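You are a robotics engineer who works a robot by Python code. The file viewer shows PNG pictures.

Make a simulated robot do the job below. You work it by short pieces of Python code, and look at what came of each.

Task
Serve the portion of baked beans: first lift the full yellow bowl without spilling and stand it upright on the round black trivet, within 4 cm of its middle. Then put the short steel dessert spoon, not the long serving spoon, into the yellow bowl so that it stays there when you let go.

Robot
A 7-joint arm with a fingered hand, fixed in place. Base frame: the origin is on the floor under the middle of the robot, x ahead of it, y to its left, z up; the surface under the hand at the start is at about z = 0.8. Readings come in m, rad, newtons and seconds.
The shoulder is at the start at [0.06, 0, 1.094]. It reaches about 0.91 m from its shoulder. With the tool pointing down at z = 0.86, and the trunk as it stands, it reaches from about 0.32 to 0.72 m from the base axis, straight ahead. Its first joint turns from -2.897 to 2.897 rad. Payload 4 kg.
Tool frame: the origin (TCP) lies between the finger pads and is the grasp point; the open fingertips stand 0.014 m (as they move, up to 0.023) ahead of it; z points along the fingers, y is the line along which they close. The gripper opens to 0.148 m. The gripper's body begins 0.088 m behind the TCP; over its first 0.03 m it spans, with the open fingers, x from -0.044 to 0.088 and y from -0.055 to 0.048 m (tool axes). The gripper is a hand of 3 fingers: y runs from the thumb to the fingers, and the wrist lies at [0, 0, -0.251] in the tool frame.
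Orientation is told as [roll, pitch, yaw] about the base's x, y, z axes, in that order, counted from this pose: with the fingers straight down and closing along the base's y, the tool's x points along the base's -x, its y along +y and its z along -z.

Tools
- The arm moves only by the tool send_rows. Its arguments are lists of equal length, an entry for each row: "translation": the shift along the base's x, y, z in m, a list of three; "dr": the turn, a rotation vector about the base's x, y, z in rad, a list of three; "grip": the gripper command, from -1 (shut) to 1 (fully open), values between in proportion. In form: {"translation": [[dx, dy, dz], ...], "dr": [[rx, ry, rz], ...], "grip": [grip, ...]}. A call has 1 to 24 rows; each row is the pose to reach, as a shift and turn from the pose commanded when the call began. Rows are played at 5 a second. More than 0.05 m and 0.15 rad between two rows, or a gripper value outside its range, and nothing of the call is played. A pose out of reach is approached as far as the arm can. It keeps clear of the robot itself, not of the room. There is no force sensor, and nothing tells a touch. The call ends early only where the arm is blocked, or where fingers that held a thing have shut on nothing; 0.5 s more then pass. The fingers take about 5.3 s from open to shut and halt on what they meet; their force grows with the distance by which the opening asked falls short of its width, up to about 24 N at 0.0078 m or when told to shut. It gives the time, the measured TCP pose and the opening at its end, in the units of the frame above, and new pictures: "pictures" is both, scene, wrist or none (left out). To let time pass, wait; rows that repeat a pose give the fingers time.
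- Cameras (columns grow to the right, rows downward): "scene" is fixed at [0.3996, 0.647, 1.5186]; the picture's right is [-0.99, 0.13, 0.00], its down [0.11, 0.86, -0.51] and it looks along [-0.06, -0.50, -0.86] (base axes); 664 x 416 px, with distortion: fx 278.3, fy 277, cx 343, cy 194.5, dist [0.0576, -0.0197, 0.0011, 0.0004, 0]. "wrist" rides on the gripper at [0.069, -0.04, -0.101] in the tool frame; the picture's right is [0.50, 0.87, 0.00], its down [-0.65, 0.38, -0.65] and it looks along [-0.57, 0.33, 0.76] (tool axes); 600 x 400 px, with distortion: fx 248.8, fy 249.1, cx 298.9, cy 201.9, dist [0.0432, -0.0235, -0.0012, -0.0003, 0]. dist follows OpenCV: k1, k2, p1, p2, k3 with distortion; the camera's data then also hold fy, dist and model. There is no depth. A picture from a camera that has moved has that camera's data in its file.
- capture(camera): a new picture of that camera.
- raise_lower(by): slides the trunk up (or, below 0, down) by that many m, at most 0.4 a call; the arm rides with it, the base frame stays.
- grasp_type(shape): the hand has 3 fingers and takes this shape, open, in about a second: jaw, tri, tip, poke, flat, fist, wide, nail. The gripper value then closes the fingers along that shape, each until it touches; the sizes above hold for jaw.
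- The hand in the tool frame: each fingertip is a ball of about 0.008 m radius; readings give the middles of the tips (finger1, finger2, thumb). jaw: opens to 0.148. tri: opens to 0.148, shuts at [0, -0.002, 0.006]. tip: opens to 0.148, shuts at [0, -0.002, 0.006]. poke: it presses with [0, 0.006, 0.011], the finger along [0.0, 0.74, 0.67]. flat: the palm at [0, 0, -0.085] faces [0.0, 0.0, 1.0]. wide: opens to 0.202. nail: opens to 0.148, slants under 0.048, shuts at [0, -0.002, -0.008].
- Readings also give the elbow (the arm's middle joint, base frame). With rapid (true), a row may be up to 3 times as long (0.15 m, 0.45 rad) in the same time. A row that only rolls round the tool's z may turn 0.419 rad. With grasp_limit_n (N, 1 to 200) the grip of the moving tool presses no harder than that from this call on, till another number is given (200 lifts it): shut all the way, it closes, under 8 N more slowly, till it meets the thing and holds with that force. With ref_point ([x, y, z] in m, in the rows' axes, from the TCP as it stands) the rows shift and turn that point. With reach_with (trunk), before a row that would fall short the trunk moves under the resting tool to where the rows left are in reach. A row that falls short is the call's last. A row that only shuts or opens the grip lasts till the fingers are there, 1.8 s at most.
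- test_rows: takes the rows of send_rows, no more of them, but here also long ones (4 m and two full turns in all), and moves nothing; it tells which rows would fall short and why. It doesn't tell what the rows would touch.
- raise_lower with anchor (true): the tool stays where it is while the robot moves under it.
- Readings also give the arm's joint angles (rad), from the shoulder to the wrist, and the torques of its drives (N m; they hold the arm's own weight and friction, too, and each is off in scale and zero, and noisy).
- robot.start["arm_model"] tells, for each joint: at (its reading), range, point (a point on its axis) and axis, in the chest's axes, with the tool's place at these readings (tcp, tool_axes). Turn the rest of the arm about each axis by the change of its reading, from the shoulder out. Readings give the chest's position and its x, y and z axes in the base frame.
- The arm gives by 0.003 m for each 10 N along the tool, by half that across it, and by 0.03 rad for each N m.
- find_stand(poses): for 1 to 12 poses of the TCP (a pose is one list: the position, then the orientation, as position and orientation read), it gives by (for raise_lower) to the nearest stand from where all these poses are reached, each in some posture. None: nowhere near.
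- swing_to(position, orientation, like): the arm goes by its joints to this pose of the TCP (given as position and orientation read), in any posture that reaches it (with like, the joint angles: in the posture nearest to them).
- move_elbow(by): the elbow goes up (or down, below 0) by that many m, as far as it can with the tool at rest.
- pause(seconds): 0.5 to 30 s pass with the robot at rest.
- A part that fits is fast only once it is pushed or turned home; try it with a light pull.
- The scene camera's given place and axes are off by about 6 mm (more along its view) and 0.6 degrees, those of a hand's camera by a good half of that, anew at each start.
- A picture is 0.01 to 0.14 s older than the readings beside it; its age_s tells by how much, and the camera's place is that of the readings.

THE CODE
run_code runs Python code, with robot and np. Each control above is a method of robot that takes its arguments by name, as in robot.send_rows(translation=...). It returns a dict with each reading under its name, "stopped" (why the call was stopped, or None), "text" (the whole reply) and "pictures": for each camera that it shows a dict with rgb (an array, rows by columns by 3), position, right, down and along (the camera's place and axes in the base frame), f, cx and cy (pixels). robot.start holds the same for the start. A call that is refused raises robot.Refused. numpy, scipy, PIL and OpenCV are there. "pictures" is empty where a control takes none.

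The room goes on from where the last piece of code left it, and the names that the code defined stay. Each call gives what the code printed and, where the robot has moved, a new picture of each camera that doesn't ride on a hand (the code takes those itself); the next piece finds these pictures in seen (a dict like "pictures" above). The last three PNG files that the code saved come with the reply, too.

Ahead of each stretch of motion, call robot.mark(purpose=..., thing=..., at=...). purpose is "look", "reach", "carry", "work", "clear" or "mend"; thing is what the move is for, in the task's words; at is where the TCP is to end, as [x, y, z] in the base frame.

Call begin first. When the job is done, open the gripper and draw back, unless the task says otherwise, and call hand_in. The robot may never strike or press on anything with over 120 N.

Request:
begin()

```text
The code runs in /workdir/runs/start0.
time_s: 0.0
position: [0.3747, 0.3884, 1.0613]
orientation: [0.0, -0.001, -0.001]
opening: 0.1479
shape: jaw
fingertips: [[0.0711, 0.0408, 0.006], [-0.071, 0.0413, 0.0057], [-0.0005, -0.083, 0.0058]]
joint angles: [-0.668, 0.473, 0.318, 1.435, -0.15, 1.257, -0.571]
joint torques: [-0.08, -14.9, 1.27, -5.02, 0.04, -0.08, 0.02]
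elbow: [0.1935, 0.1234, 1.3765]
trunk travel left (down, up): [-0.529, 0.061]
chest position: [-0.0004, -0.0002, 1.0933]
chest axes: [[1.0, 0.0, 0.0], [0.0, 1.0, -0.0002], [0.0, 0.0002, 1.0]]
at 0 s; pictures: scene
```

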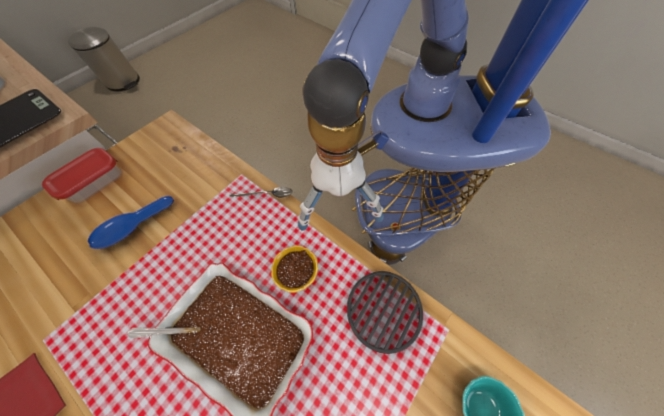

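```python
from PIL import Image
import cv2, json
print({k:(v if k!='pictures' else list(v.keys())) for k,v in robot.start.items()})
s=robot.capture(camera='scene'); w=robot.capture(camera='wrist')
S=s['pictures']['scene']; W=w['pictures']['wrist']
print({k:v for k,v in S.items() if k!='rgb'}); print({k:v for k,v in W.items() if k!='rgb'})
def save(p,name,box=None,sc=2):
    im=Image.fromarray(p['rgb'])
    if box: im=im.crop(box)
    im=im.resize((int(im.width*sc),int(im.height*sc)),Image.BICUBIC); im.save(name)
save(S,'s.png',sc=2); save(W,'w.png',sc=2); save(S,'s2.png',(200,160,450,370),5)
```

```text
{'stopped': None, 'text': 'time_s: 0.0\nposition: [0.3747, 0.3884, 1.0613]\norientation: [0.0, -0.001, -0.001]\nopening: 0.1479\nshape: jaw\nfingertips: [[0.0711, 0.0408, 0.006], [-0.071, 0.0413, 0.0057], [-0.0005, -0.083, 0.0058]]\njoint angles: [-0.668, 0.473, 0.318, 1.435, -0.15, 1.257, -0.571]\njoint torques: [-0.08, -14.9, 1.27, -5.02, 0.04, -0.08, 0.02]\nelbow: [0.1935, 0.1234, 1.3765]\ntrunk travel left (down, up): [-0.529, 0.061]\nchest position: [-0.0004, -0.0002, 1.0933]\nchest axes: [[1.0, 0.0, 0.0], [0.0, 1.0, -0.0002], [0.0, 0.0002, 1.0]]', 'time_s': 0.0, 'position': [0.3747, 0.3884, 1.0613], 'orientation': [0.0, -0.001, -0.001], 'opening': 0.1479, 'shape': 'jaw', 'fingertips': [[0.0711, 0.0408, 0.006], [-0.071, 0.0413, 0.0057], [-0.0005, -0.083, 0.0058]], 'joint angles': [-0.668, 0.473, 0.318, 1.435, -0.15, 1.257, -0.571], 'joint torques': [-0.08, -14.9, 1.27, -5.02, 0.04, -0.08, 0.02], 'elbow': [0.1935, 0.1234, 1.3765], 'trunk travel left (down, up)': [-0.529, 0.061], 'chest position': [-0.0004, -0.0002, 1.0933], 'chest axes': [[1.0, 0.0, 0.0], [0.0, 1.0, -0.0002], [0.0, 0.0002, 1.0]], 'pictures': ['scene', 'wrist'], 'arm_model': {'at': [-0.66916, 0.47368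, 0.3173, 1.43553, -0.15027, 1.25611, -0.57125], 'range': [[-2.86234, 2.86234], [-1.46608, 2.05949], [-2.56563, 2.56563], [0.03491, 2.56563], [-2.86234, 2.86234], [-2.00713, 2.00713], [-3.00197, 3.00197]], 'point': [[0.06, -0.0002, -0.1617], [0.06, -0.0002, 0.0002], [0.0961, 0.0284, 0.0901], [0.1975, 0.1231, 0.2839], [0.2613, 0.2124, 0.2863], [0.3743, 0.3884, 0.2183], [0.3743, 0.3884, 0.1483]], 'axis': [[0.0, 0.0002, -1.0], [-0.6203, 0.7844, 0.0001], [0.3578, 0.2828, 0.89], [-0.8071, 0.573, 0.1424], [0.5136, 0.8003, -0.3092], [-0.8416, 0.5401, 0.0], [0.0002, 0.0003, -1.0]], 'slides': [False, False, False, False, False, False, False], 'tcp': [0.3743, 0.3884, -0.0324], 'tool_axes': [[-1.0, -0.0007, -0.0002], [-0.0007, 1.0, 0.0003], [0.0002, 0.0003, -1.0]]}}
{'position': array([0.3996, 0.647 , 1.5186]), 'right': array([-0.992 ,  0.1264,  0.    ]), 'down': array([ 0.109 ,  0.8558, -0.5057]), 'along': array([-0.0639, -0.5017, -0.8627]), 'f': 278.3, 'cx': 343.0, 'cy': 194.5, 'fy': 277.0, 'dist': array([ 0.0576, -0.0197,  0.0011,  0.0004,  0.    ]), 'model': 'radial', 'age_s': 0.015}
{'position': array([0.3048, 0.35  , 1.1621]), 'right': array([-5.003e-01,  8.659e-01,  7.000e-04]), 'down': array([0.6554, 0.3782, 0.6538]), 'along': array([ 0.5658,  0.3276, -0.7567]), 'f': 248.8, 'cx': 298.9, 'cy': 201.9, 'fy': 249.1, 'dist': array([ 0.0432, -0.0235, -0.0012, -0.0003,  0.    ]), 'model': 'radial', 'age_s': 0.026}
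at 0 s; pictures: s.png, w.png, s2.png
```

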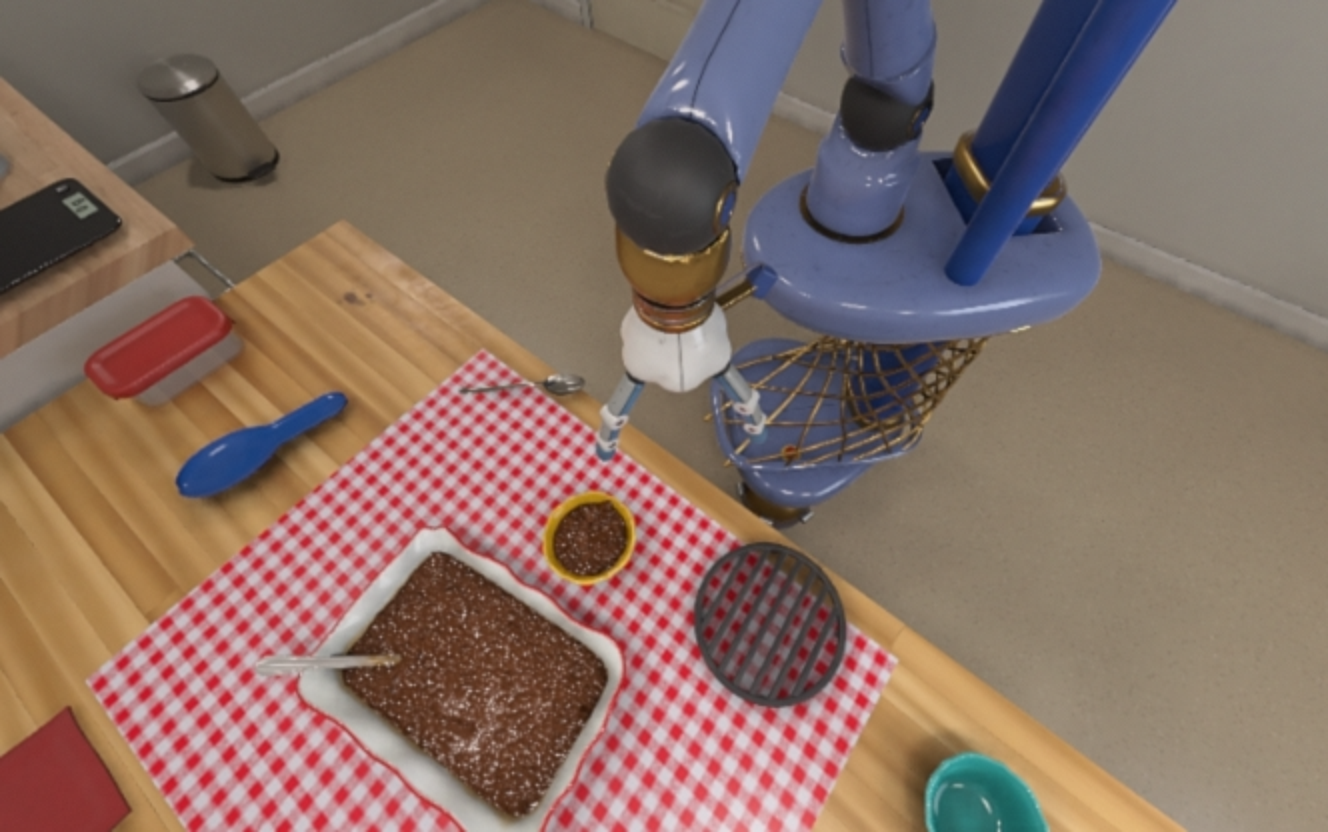

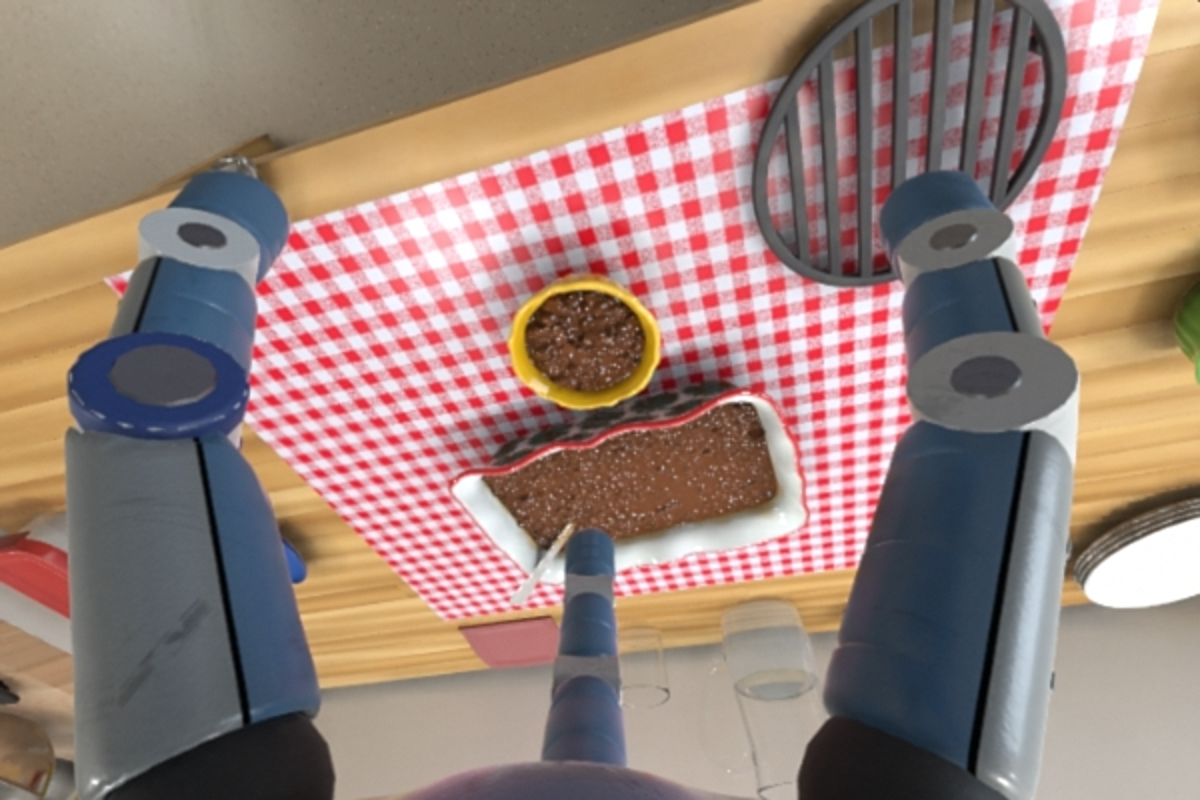

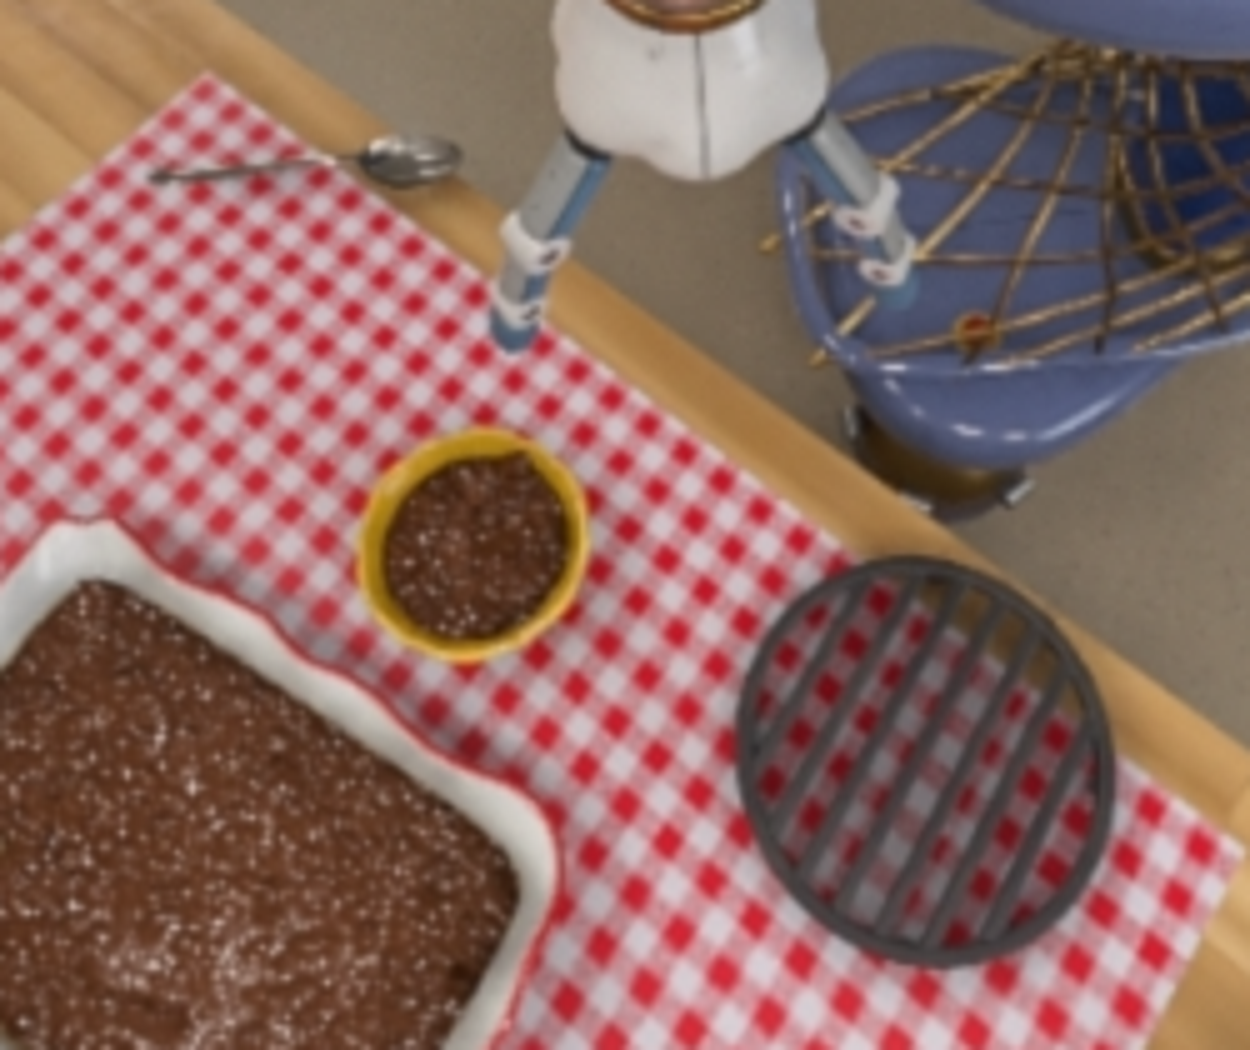

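```python
def K(p): return np.array([[p['f'],0,p['cx']],[0,p['fy'],p['cy']],[0,0,1.]])
def Rm(p): return np.array([p['right'],p['down'],p['along']])
def ray(p,uv):
    uv=np.array(uv,float).reshape(-1,1,2)
    n=cv2.undistortPoints(uv,K(p),np.array(p['dist'])).reshape(-1,2)
    d=np.c_[n,np.ones(len(n))]@Rm(p); return d/np.linalg.norm(d,axis=1)[:,None]
def onz(p,uv,z):
    d=ray(p,uv); t=(z-p['position'][2])/d[:,2]; return p['position']+d*t[:,None]
def proj(p,X):
    X=np.array(X,float).reshape(-1,3); c=(X-p['position'])@Rm(p).T
    return cv2.projectPoints(c,np.zeros(3),np.zeros(3),K(p),np.array(p['dist']))[0].reshape(-1,2)
def tri(*obs):
    A=np.zeros((3,3));b=np.zeros(3)
    for p,uv in obs:
        d=ray(p,uv)[0];M=np.eye(3)-np.outer(d,d);A+=M;b+=M@p['position']
    X=np.linalg.solve(A,b); return X,[np.round(proj(p,X)[0]-uv,1) for p,uv in obs]
def ortho(p,z,x0,x1,y0,y1,res=0.0005):
    # picture: right = -y?, keep simple: columns = x, rows = -y
    xs=np.arange(x0,x1,res); ys=np.arange(y1,y0,-res)
    X,Y=np.meshgrid(xs,ys); uv=proj(p,np.c_[X.ravel(),Y.ravel(),np.full(X.size,z)]).reshape(X.shape+(2,)).astype(np.float32)
    im=cv2.remap(p['rgb'],uv[...,0],uv[...,1],cv2.INTER_CUBIC)
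    return im
np.set_printoptions(precision=4,suppress=True)
save(W,'w1.png',(220,100,420,260),6)
save(W,'w2.png',(30,30,230,190),6)
save(S,'s3.png',(215,165,315,225),12)
print(tri((S,(241.5,174.3)),(W,(52,139))))
print(tri((S,(294.5,268.5)),(W,(292.5,171.5))))
```

```text
(array([0.6485, 0.1177, 0.8058]), [array([-0.2, -0.9]), array([ 2.4, -0. ])])
(array([0.4919, 0.4475, 0.848 ]), [array([-0.1, -0.1]), array([ 0.1, -0.1])])
at 0 s; pictures: w1.png, w2.png, s3.png
```

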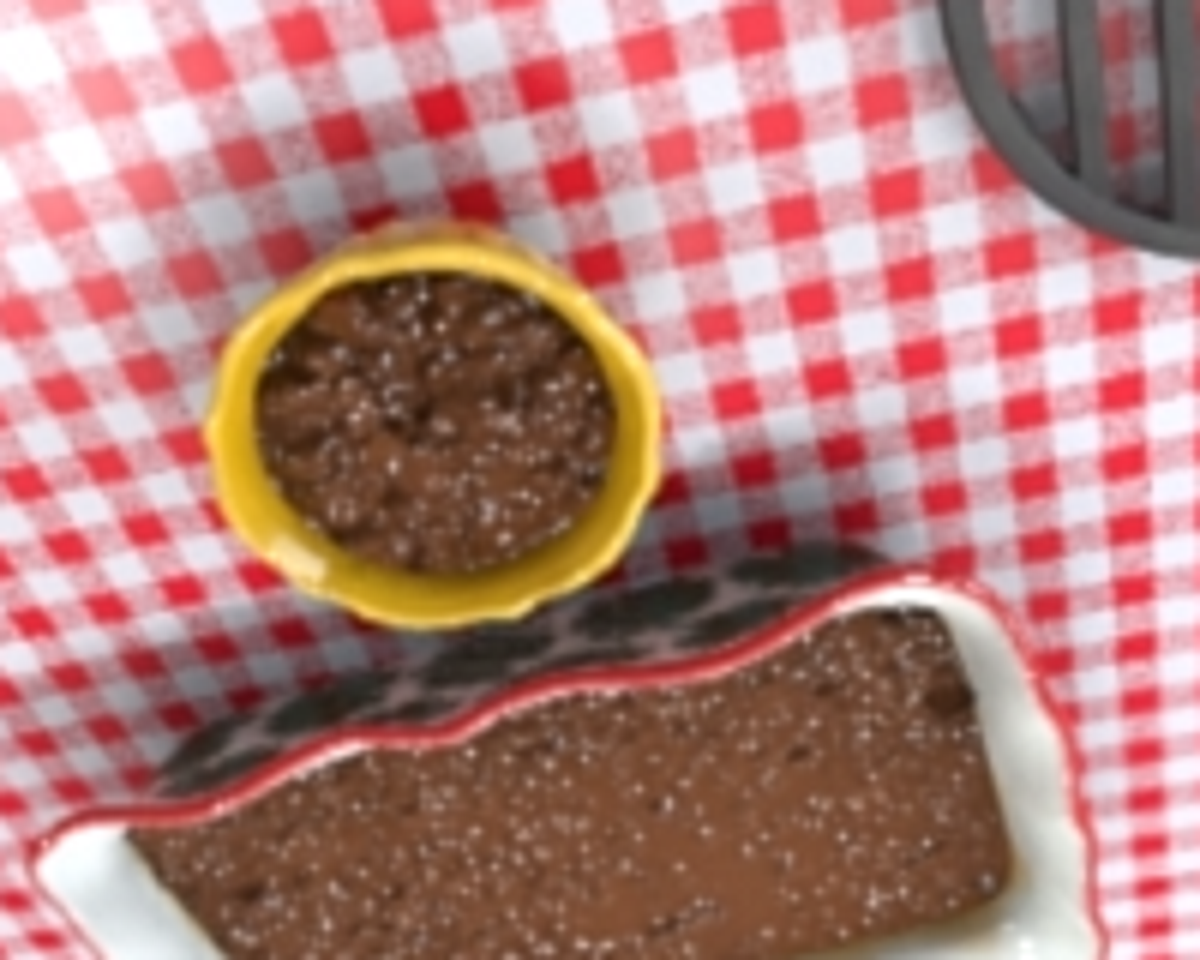

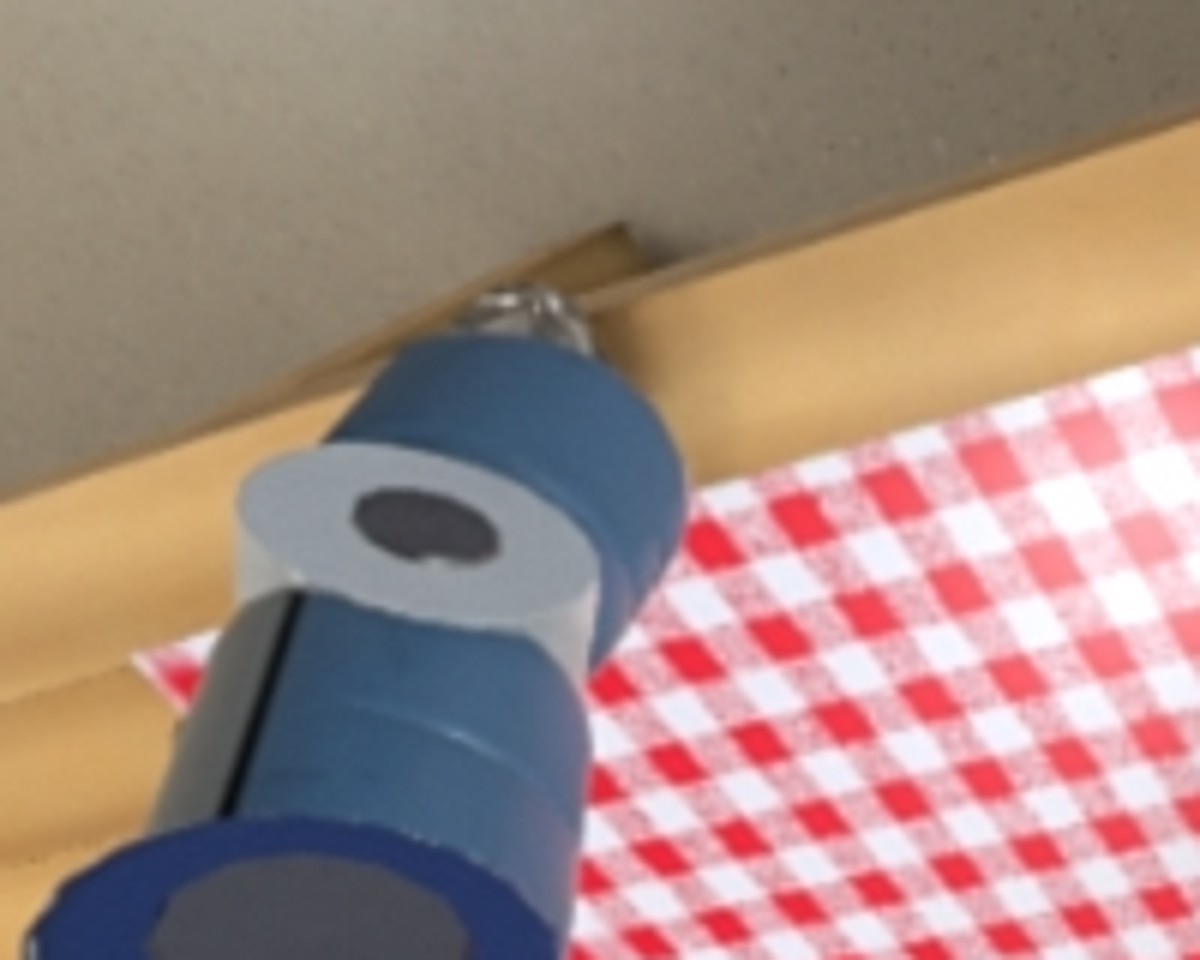

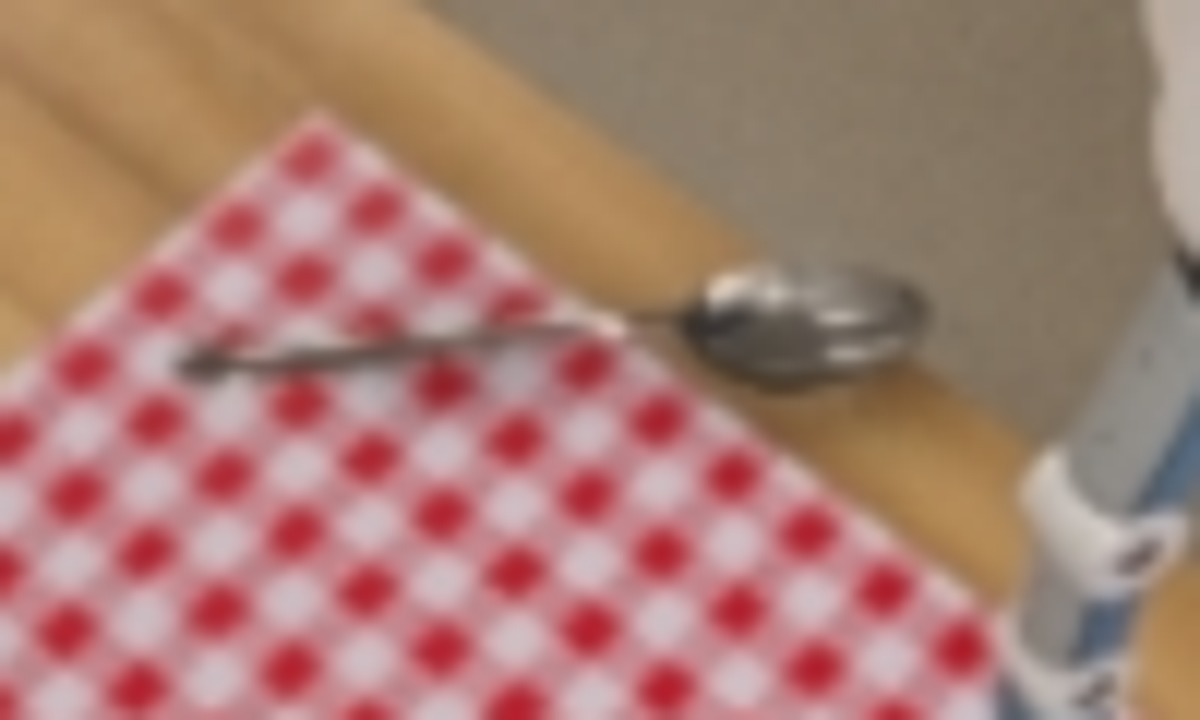

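```python
def grid(im,x0,x1,y0,y1,res,step=0.05):
    im=im.copy()
    for x in np.arange(np.ceil(x0/step-1e-6)*step,x1,step):
        c=int(round((x-x0)/res)); cv2.line(im,(c,0),(c,im.shape[0]),(0,255,255),1); cv2.putText(im,'%.2f'%x,(c+2,12),0,0.45,(0,0,0),2);cv2.putText(im,'%.2f'%x,(c+2,12),0,0.45,(255,255,255),1)
    for y in np.arange(np.ceil(y0/step-1e-6)*step,y1,step):
        r=int(round((y1-y)/res)); cv2.line(im,(0,r),(im.shape[1],r),(0,255,255),1); cv2.putText(im,'%.2f'%y,(2,r-2),0,0.45,(0,0,0),2);cv2.putText(im,'%.2f'%y,(2,r-2),0,0.45,(255,255,255),1)
    return im
def osave(p,z,box,name,res=0.0006,step=0.05):
    Image.fromarray(grid(ortho(p,z,*box,res),*box,res,step)).save(name)
box=(0.15,0.80,0.05,0.75)
osave(S,0.80,box,'o1.png'); osave(W,0.80,box,'o2.png')
```

```text
at 0 s; pictures: o1.png, o2.png
```

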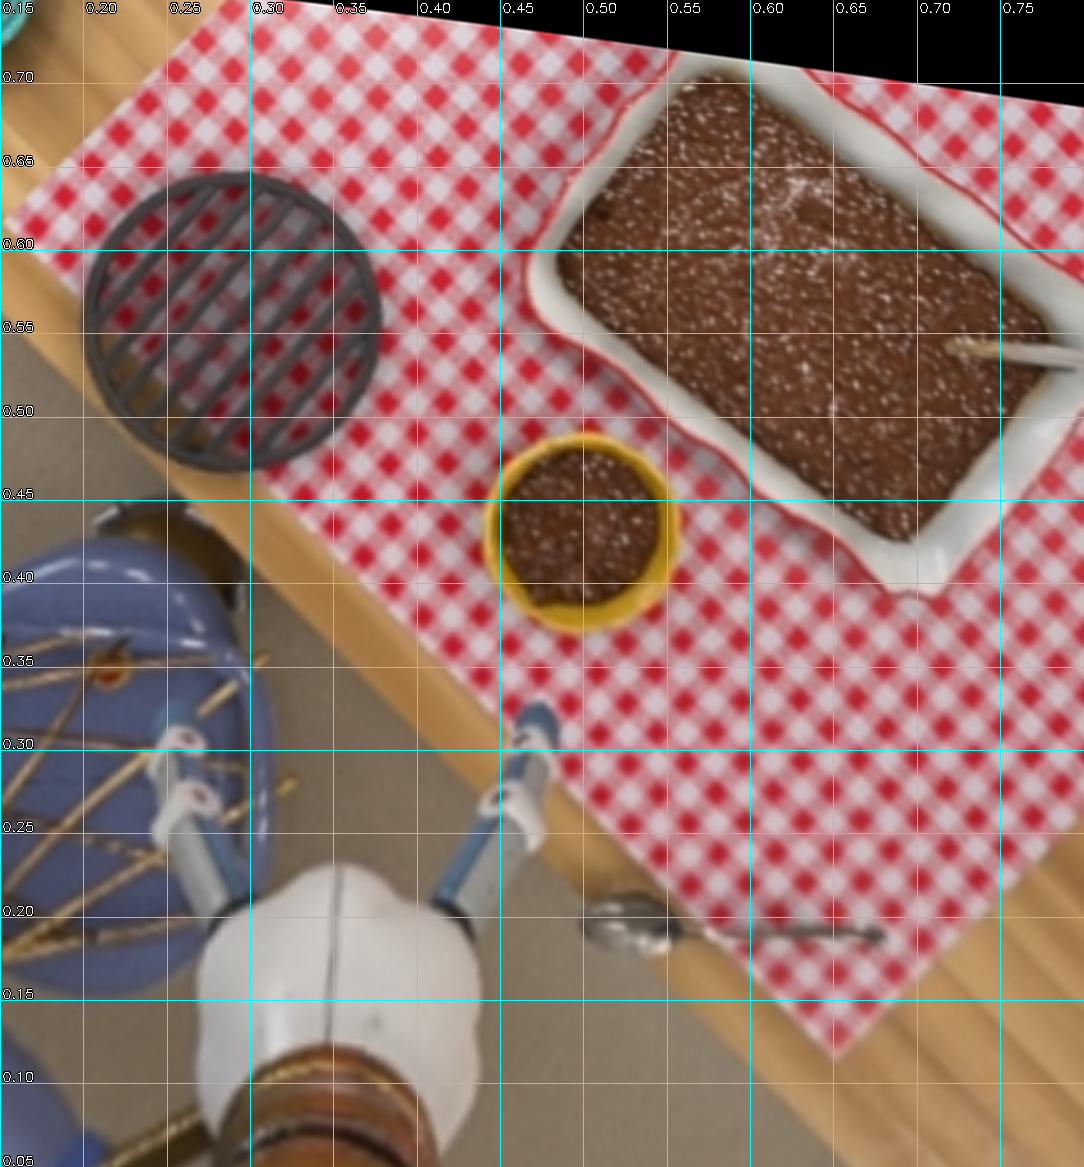

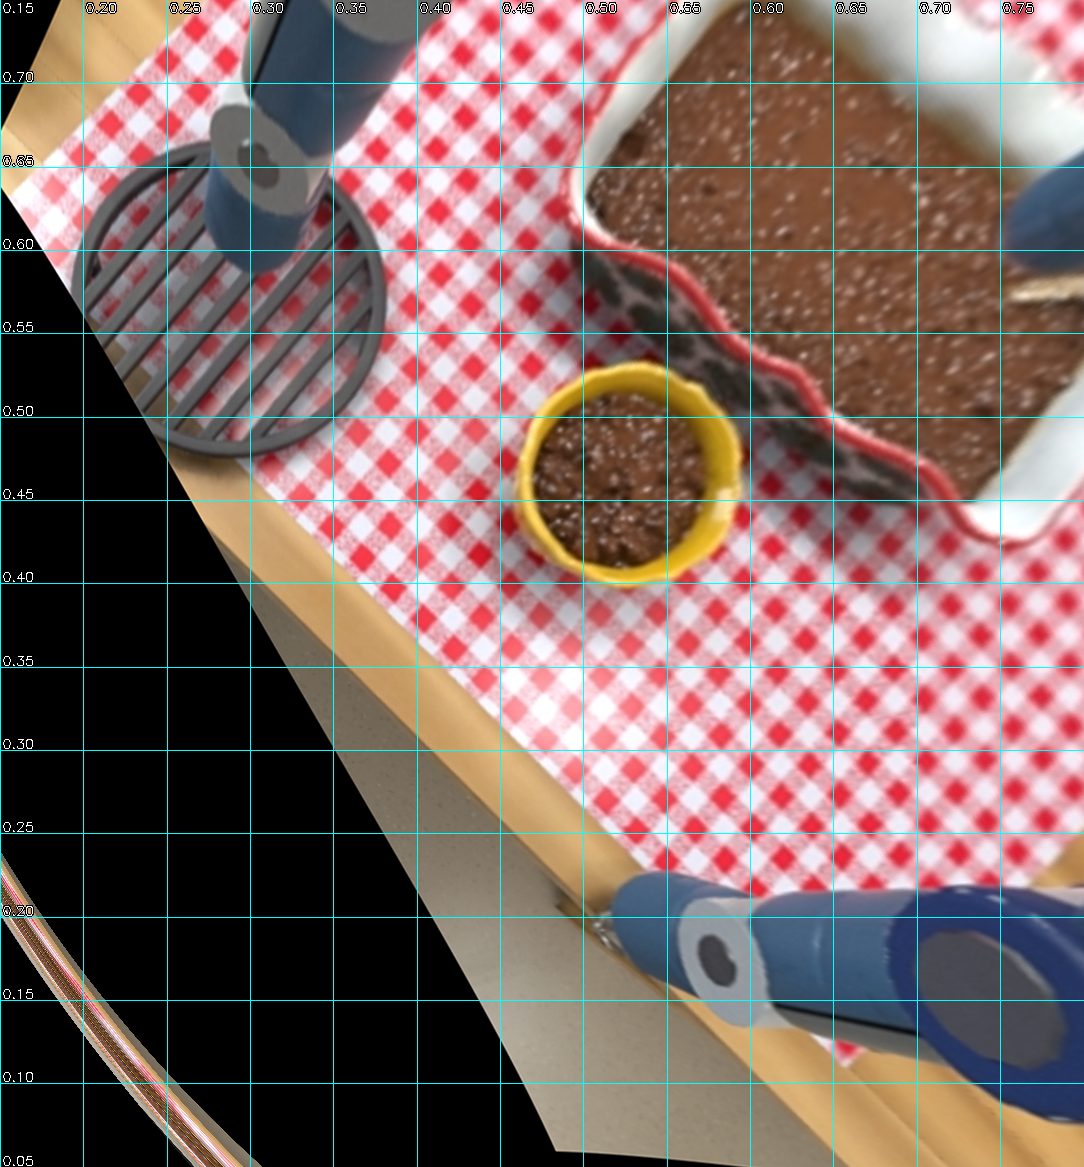

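```python
from scipy.optimize import least_squares
from scipy import ndimage as ndi
from scipy.spatial.transform import Rotation as Rot
def redsq(p,z=0.8,box=(0.15,0.85,0.05,0.75),res=0.001):
    im=ortho(p,z,*box,res).astype(float)
    f=(im[...,0]-im[...,1])/(im.sum(2)+30)
    g=ndi.gaussian_filter(f,3.0)-ndi.gaussian_filter(f,9)
    mx=(g==ndi.maximum_filter(g,15))&(g>0.07)&(ndi.gaussian_filter(im[...,0],2)>150)&(ndi.gaussian_filter(im[...,2]-im[...,1],2)>0)
    out=[]
    for r,c in zip(*np.nonzero(mx)):
        if r<3 or c<3 or r>g.shape[0]-4 or c>g.shape[1]-4: continue
        dr=0.5*(g[r-2,c]-g[r+2,c])/(g[r-2,c]-2*g[r,c]+g[r+2,c])*2
        dc=0.5*(g[r,c-2]-g[r,c+2])/(g[r,c-2]-2*g[r,c]+g[r,c+2])*2
        out.append([box[0]+(c+dc)*res,box[3]-(r+dr)*res,z])
    return np.array(out)
A=redsq(S);B=redsq(W)
from scipy.spatial import cKDTree
d,i=cKDTree(A).query(B); m=d<0.011
uS=proj(S,A[i[m]]);uW=proj(W,B[m])
X=np.array([tri((S,a),(W,b))[0] for a,b in zip(uS,uW)])
print(len(A),len(B),m.sum(),np.median(X[:,2]),np.percentile(X[:,2],[10,90]))
for k in range(0,len(X),8): print(X[k],(B[m]-A[i[m]])[k,:2])
# yellow outline
def ymask(p):
    h=cv2.cvtColor(p['rgb'],cv2.COLOR_RGB2HSV).astype(int)
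    return (h[...,0]>=19)&(h[...,0]<=30)&(h[...,1]>150)&(h[...,2]>110)
def circ(c,r,z,n=200):
    t=np.linspace(0,2*np.pi,n,endpoint=False); return np.c_[c[0]+r*np.cos(t),c[1]+r*np.sin(t),np.full(n,z)]
for z in (0.845,0.85,0.855):
    pass
b=(0.41,0.57,0.37,0.53)
ims=[np.hstack([grid(ortho(p,z,*b,0.0003),*b,0.0003,0.02) for p in (S,W)]) for z in (0.852,)]
b=(0.19,0.39,0.46,0.66)
ims2=[np.hstack([grid(ortho(p,z,*b,0.0003),*b,0.0003,0.02) for p in (S,W)]) for z in (0.82,)]
Image.fromarray(ims[0]).save('o1.png');Image.fromarray(ims2[0]).save('o2.png')
```

```text
262 216 190 0.8044165232814359 [0.8004 0.8062]
[0.4764 0.7271 0.8095] [0.0009 0.01  ]
[0.3939 0.7095 0.8054] [0.0024 0.0046]
[0.237  0.6882 0.8059] [-0.0052  0.0059]
[0.48   0.657  0.8059] [0.0008 0.0055]
[0.3599 0.6363 0.8056] [-0.0015  0.0052]
[0.2044 0.6145 0.8055] [-0.0071  0.0047]
[0.4651 0.5644 0.806 ] [0.0023 0.0042]
[0.3983 0.5274 0.8024] [-0.0004  0.0019]
[0.4178 0.4728 0.8011] [0.     0.0007]
[0.8303 0.4451 0.8061] [0.0076 0.0015]
[0.609  0.4218 0.8039] [0.0041 0.0003]
[0.6268 0.4039 0.8044] [0.0046 0.0003]
[0.7468 0.3883 0.8054] [0.0066 0.0001]
[0.8327 0.3723 0.8059] [0.0078 0.0002]
[0.5596 0.3653 0.8026] [ 0.0036 -0.0011]
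[0.7139 0.351  0.8051] [ 0.0063 -0.0007]
[0.4398 0.3432 0.7983] [ 0.0009 -0.0019]
[0.5952 0.3294 0.8031] [ 0.0042 -0.0017]
[0.6471 0.3125 0.8039] [ 0.0051 -0.0018]
[0.6985 0.2958 0.8047] [ 0.0061 -0.0019]
[0.7846 0.2798 0.8057] [ 0.0074 -0.0016]
[0.5114 0.2712 0.8007] [ 0.0031 -0.0035]
[0.5291 0.2536 0.8013] [ 0.0034 -0.0037]
[0.7336 0.226  0.8073] [ 0.007  -0.0006]
at 0 s; pictures: o1.png, o2.png
```

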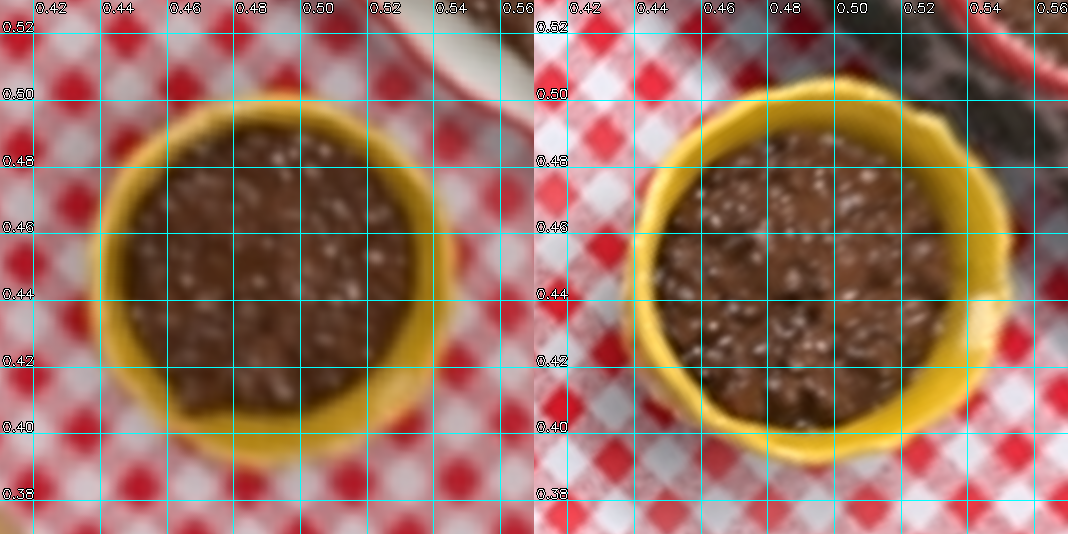

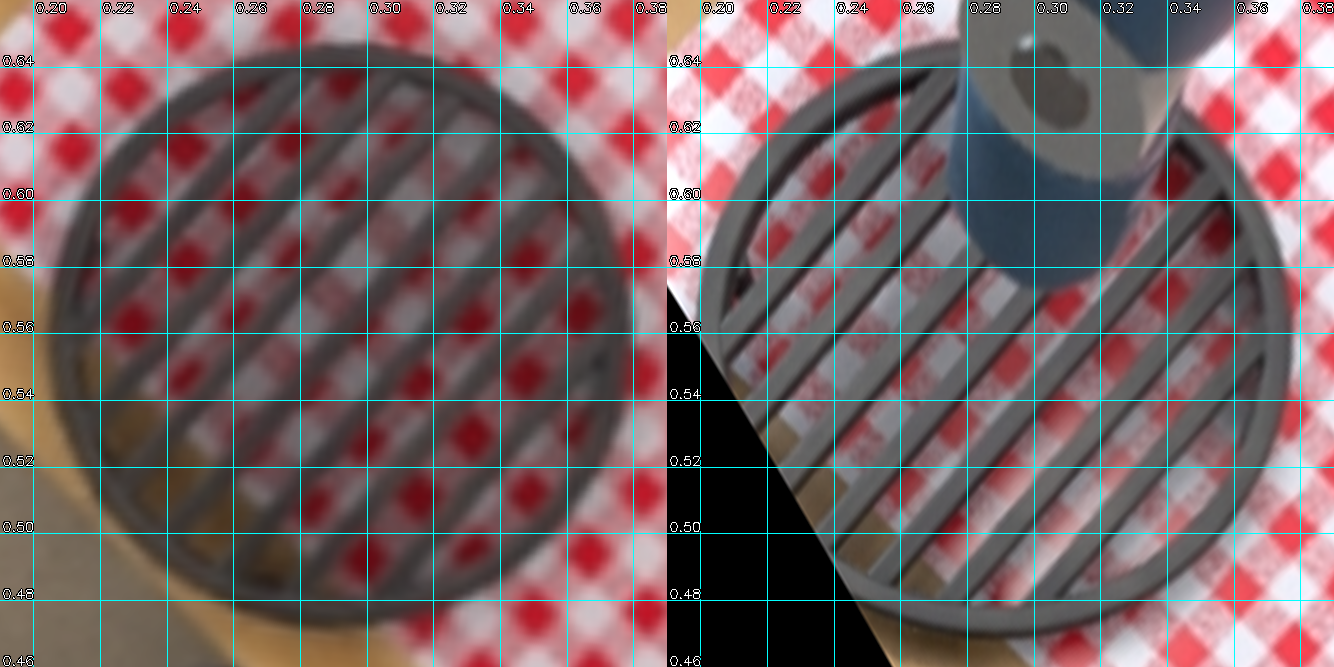

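```python
def adj(p,e):
    # e: shift (camera axes) and turn (camera axes)
    R=Rm(p); q=dict(p); q['position']=np.array(p['position'])+np.array(e[:3])@R
    R2=Rot.from_rotvec(e[3:6]).as_matrix()@R
    q['right'],q['down'],q['along']=R2; return q
# lattice start from scene points
t=cKDTree(A); dd,ii=t.query(A,k=5); v=(A[ii[:,1:]]-A[:,None]).reshape(-1,3)[:,:2]; L=np.linalg.norm(v,axis=1); v=v[(L>0.021)&(L<0.029)]
e1=np.median(v[(v[:,0]>0)&(v[:,1]>0)],0); e2=np.median(v[(v[:,0]>0)&(v[:,1]<0)],0)
o=A[t.query([0.42,0.47,0.8])[1],:2]
lat=np.r_[o,e1,e2]
def latidx(P,lat):
    E=np.array([lat[2:4],lat[4:6]]); f=(P[:,:2]-lat[:2])@np.linalg.inv(E); return np.round(f),np.linalg.norm(f-np.round(f),axis=1)
for rad in (0.1,0.2,0.3,0.6):
    ij,er=latidx(A,lat); k=(er<0.2)&(np.linalg.norm(A[:,:2]-o,axis=1)<rad)
    lat=np.linalg.lstsq(np.c_[np.ones(k.sum()),ij[k]],A[k,:2],rcond=None)[0].ravel()
print(lat,k.sum())
views=[('s',S,ij[k],proj(S,A[k]))]
ijB,_=latidx(A[i[m]],lat); views.append(('w',W,ijB,uW))
def BA(views,x0=None):
    def res(x):
        es,ew,la,z=x[:6],x[6:12],x[12:18],x[18]; r=[]
        for kind,p,ij,uv in views:
            P=np.c_[la[:2]+ij@np.array([la[2:4],la[4:6]]),np.full(len(ij),z)]
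            r.append(((proj(adj(p,es if kind=='s' else ew),P)-uv)/0.6).ravel())
        r=np.concatenate(r); r=np.sign(r)*np.sqrt(np.log1p(r**2))
        return np.r_[r,es/np.array([.004,.004,.007,.007,.007,.007]),ew/np.array([.0023,.0023,.004,.004,.004,.004]),(z-0.8)/0.01]
    if x0 is None: x0=np.r_[np.zeros(12),lat,0.802]
    s=least_squares(res,x0,x_scale=1e-3); C=np.linalg.inv(s.jac.T@s.jac)
    print('es',s.x[:6],'\new',s.x[6:12],'\nlat',s.x[12:18],'z',s.x[18],'sd',np.sqrt(np.diag(C))[[12,13,18]],'med',np.median(abs(s.fun))*0.6)
    return s.x
xb=BA(views)
Sa=adj(S,xb[:6]);Wa=adj(W,xb[6:12])
b=(0.41,0.57,0.37,0.53)
Image.fromarray(np.vstack([np.hstack([grid(ortho(p,z,*b,0.0003),*b,0.0003,0.02) for p in (Sa,Wa)]) for z in (xb[18]+0.05,xb[18]+0.056)])).save('o1.png')
print(robot.test_rows(translation=[[0.118,0.06,-0.13],[0.118,0.06,-0.228],[0.118,0.06,-0.16],[-0.084,0.171,-0.16],[-0.084,0.171,-0.21]],dr=[[0,0,-0.785]]*5,grip=[1]*5)['text'])
```

```text
[ 0.4179  0.4725  0.0167  0.0187  0.0178 -0.0179] 258
es [ 0.0001 -0.0029 -0.0036 -0.0021  0.0018  0.0032] 
ew [ 0.0005 -0.0004  0.0034  0.0014  0.0037  0.0017] 
lat [ 0.4182  0.4705  0.0166  0.0187  0.0179 -0.0179] z 0.8055677840104396 sd [0.0026 0.0025 0.0054] med 0.04652428456101313
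every row is in reach
fingertips at the last pose, as now bent (base frame): [[0.269, 0.639, 0.845], [0.37, 0.538, 0.845], [0.232, 0.502, 0.845]]
at 0 s; pictures: scene, o1.png
```

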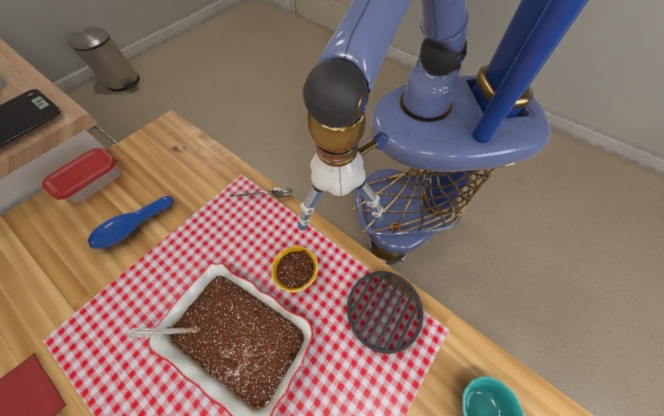

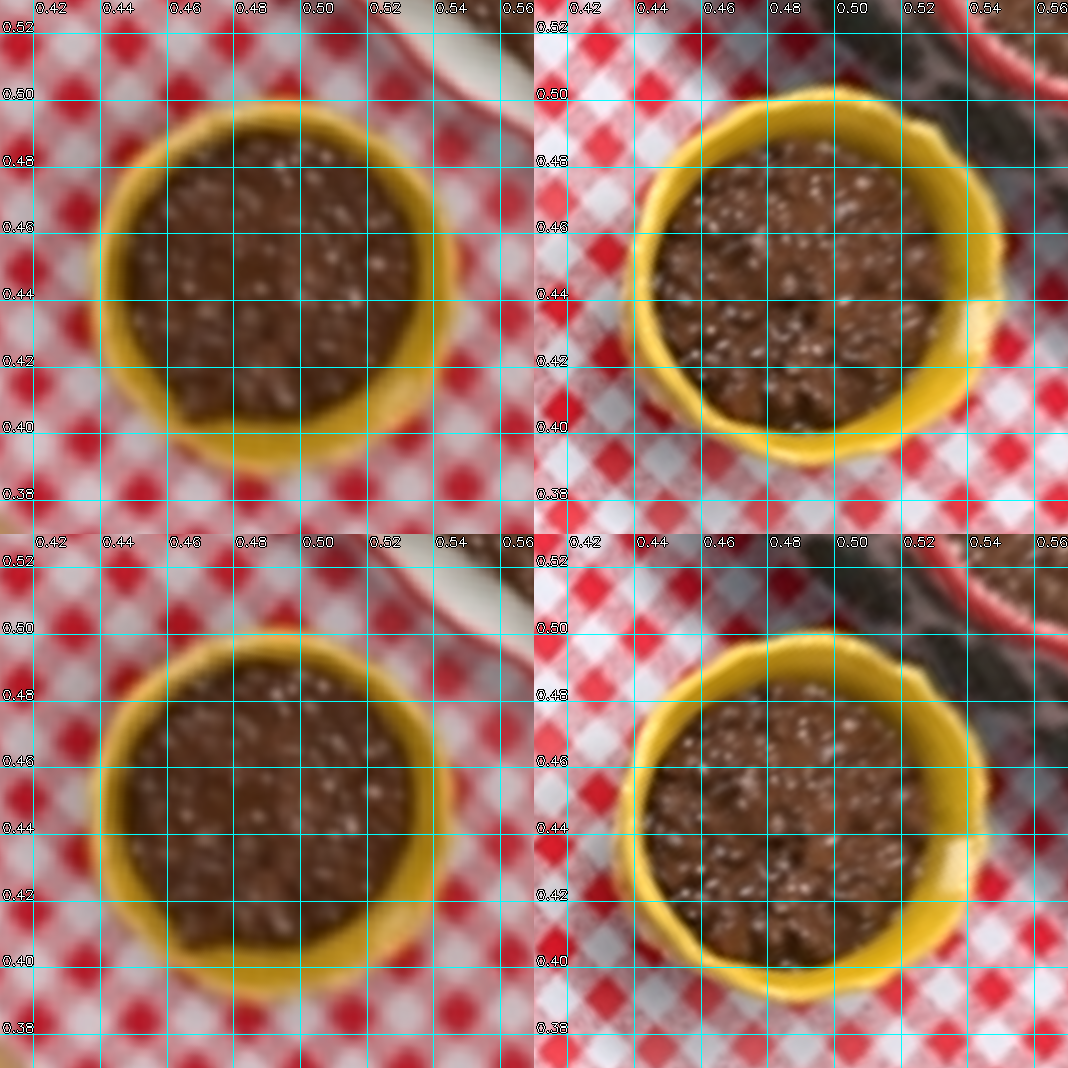

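```python
cmdP=np.array([0.3745,0.3884,1.0612]); cmdR=Rot.identity(); cmdG=1.0
def brief(r): print({k:r.get(k) for k in ('stopped','time_s','position','orientation','opening','fingertips','joint angles','joint torques')})
def mj(s): return s**3*(10-15*s+6*s*s)
def rows(Ps,Rs,Gs):
    return dict(translation=[(np.array(p)-cmdP).tolist() for p in Ps],dr=[(R*cmdR.inv()).as_rotvec().tolist() for R in Rs],grip=[float(g) for g in Gs])
def play(Ps,Rs,Gs,**kw):
    global cmdP,cmdR,cmdG
    r=robot.send_rows(**rows(Ps,Rs,Gs),**kw)
    cmdP=np.array(Ps[-1],float);cmdR=Rs[-1];cmdG=float(Gs[-1]); brief(r)
    if r['stopped']: print(r['text'])
    return r
def ease(s): return 0.5-0.5*np.cos(np.pi*s)
def line(P,R=None,G=None,n=10):
    R=cmdR if R is None else R; G=cmdG if G is None else G
    s=ease(np.arange(1,n+1)/n); rv=(R*cmdR.inv()).as_rotvec()
    return [cmdP+(np.array(P)-cmdP)*a for a in s],[Rot.from_rotvec(rv*a)*cmdR for a in s],[cmdG+(G-cmdG)*a for a in s]
def yaw(d): return Rot.from_euler('z',d,degrees=True)
robot.mark(purpose='reach',thing='yellow bowl',at=[0.4915,0.4455,0.842])
r=play(*line([0.4915,0.4455,0.925],yaw(-45),n=10),pictures='both')
W1=r['pictures']['wrist'];S1=r['pictures']['scene']; save(W1,'w.png')
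```

```text
{'stopped': None, 'time_s': 2.5, 'position': [0.4917, 0.445, 0.9237], 'orientation': [-0.002, 0.001, -0.788], 'opening': 0.1479, 'fingertips': [[0.0711, 0.0408, 0.006], [-0.071, 0.0413, 0.0057], [-0.0005, -0.083, 0.0058]], 'joint angles': [-0.75, 0.997, 0.113, 0.909, -0.101, 1.241, 0.061], 'joint torques': [-0.1, -21.14, 0.73, -5.86, -0.06, 0.0, 0.07]}
at 2 s; pictures: scene, w.png
```

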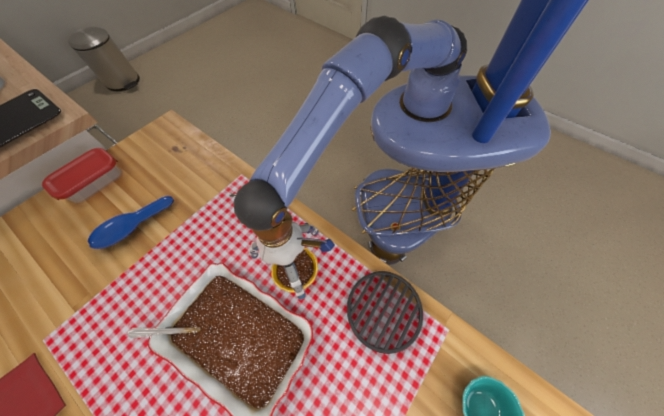

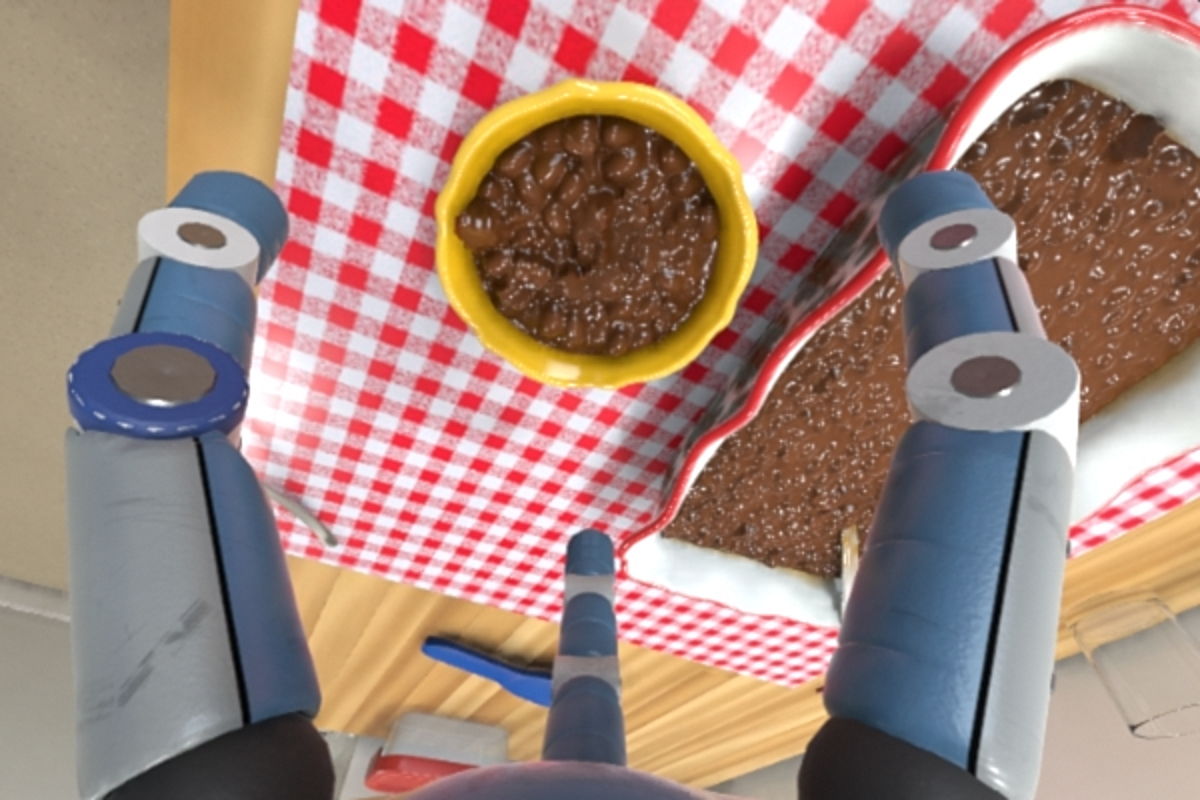

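```python
def addview(p,rad=0.3):
    pa=adj(p,xb[6:12]); P=redsq(pa,z=xb[18]); ij,er=latidx(P,xb[12:18]); uv=proj(pa,P)
    c=(P-pa['position'])@Rm(pa).T
    k=(er<0.25)&(np.linalg.norm(P[:,:2]-pa['position'][:2],axis=1)<rad)&(c[:,2]>0)&(np.hypot(c[:,0],c[:,1])<1.5*c[:,2])
    print('pts',len(P),k.sum(),np.median(er[k]))
    views.append(('w',p,ij[k],uv[k]))
W1=robot.capture(camera='wrist')['pictures']['wrist']
addview(W1); xb=BA(views,xb)
Sa=adj(S,xb[:6]);Wa=adj(W,xb[6:12]);W1a=adj(W1,xb[6:12])
b=(0.41,0.57,0.37,0.53)
Image.fromarray(np.vstack([np.hstack([grid(ortho(p,z,*b,0.0003),*b,0.0003,0.02) for p in (Sa,Wa,W1a)]) for z in (xb[18]+0.052,xb[18]+0.056)])).save('o1.png')
b=(0.38,0.70,0.32,0.64)
Image.fromarray(np.hstack([grid(ortho(p,xb[18]+0.06,*b,0.0006),*b,0.0006,0.04) for p in (Sa,Wa,W1a)])).save('o2.png')
```

```text
pts 143 71 0.09513738010842646
es [ 0.0039 -0.0022 -0.0115 -0.0019  0.0013  0.003 ] 
ew [ 0.004  -0.0023 -0.      0.001   0.0042  0.0013] 
lat [ 0.4149  0.4732  0.0168  0.019   0.0181 -0.0181] z 0.8017185332431725 sd [0.0007 0.0005 0.0026] med 0.05442318353612553
at 2 s; pictures: o1.png, o2.png
```

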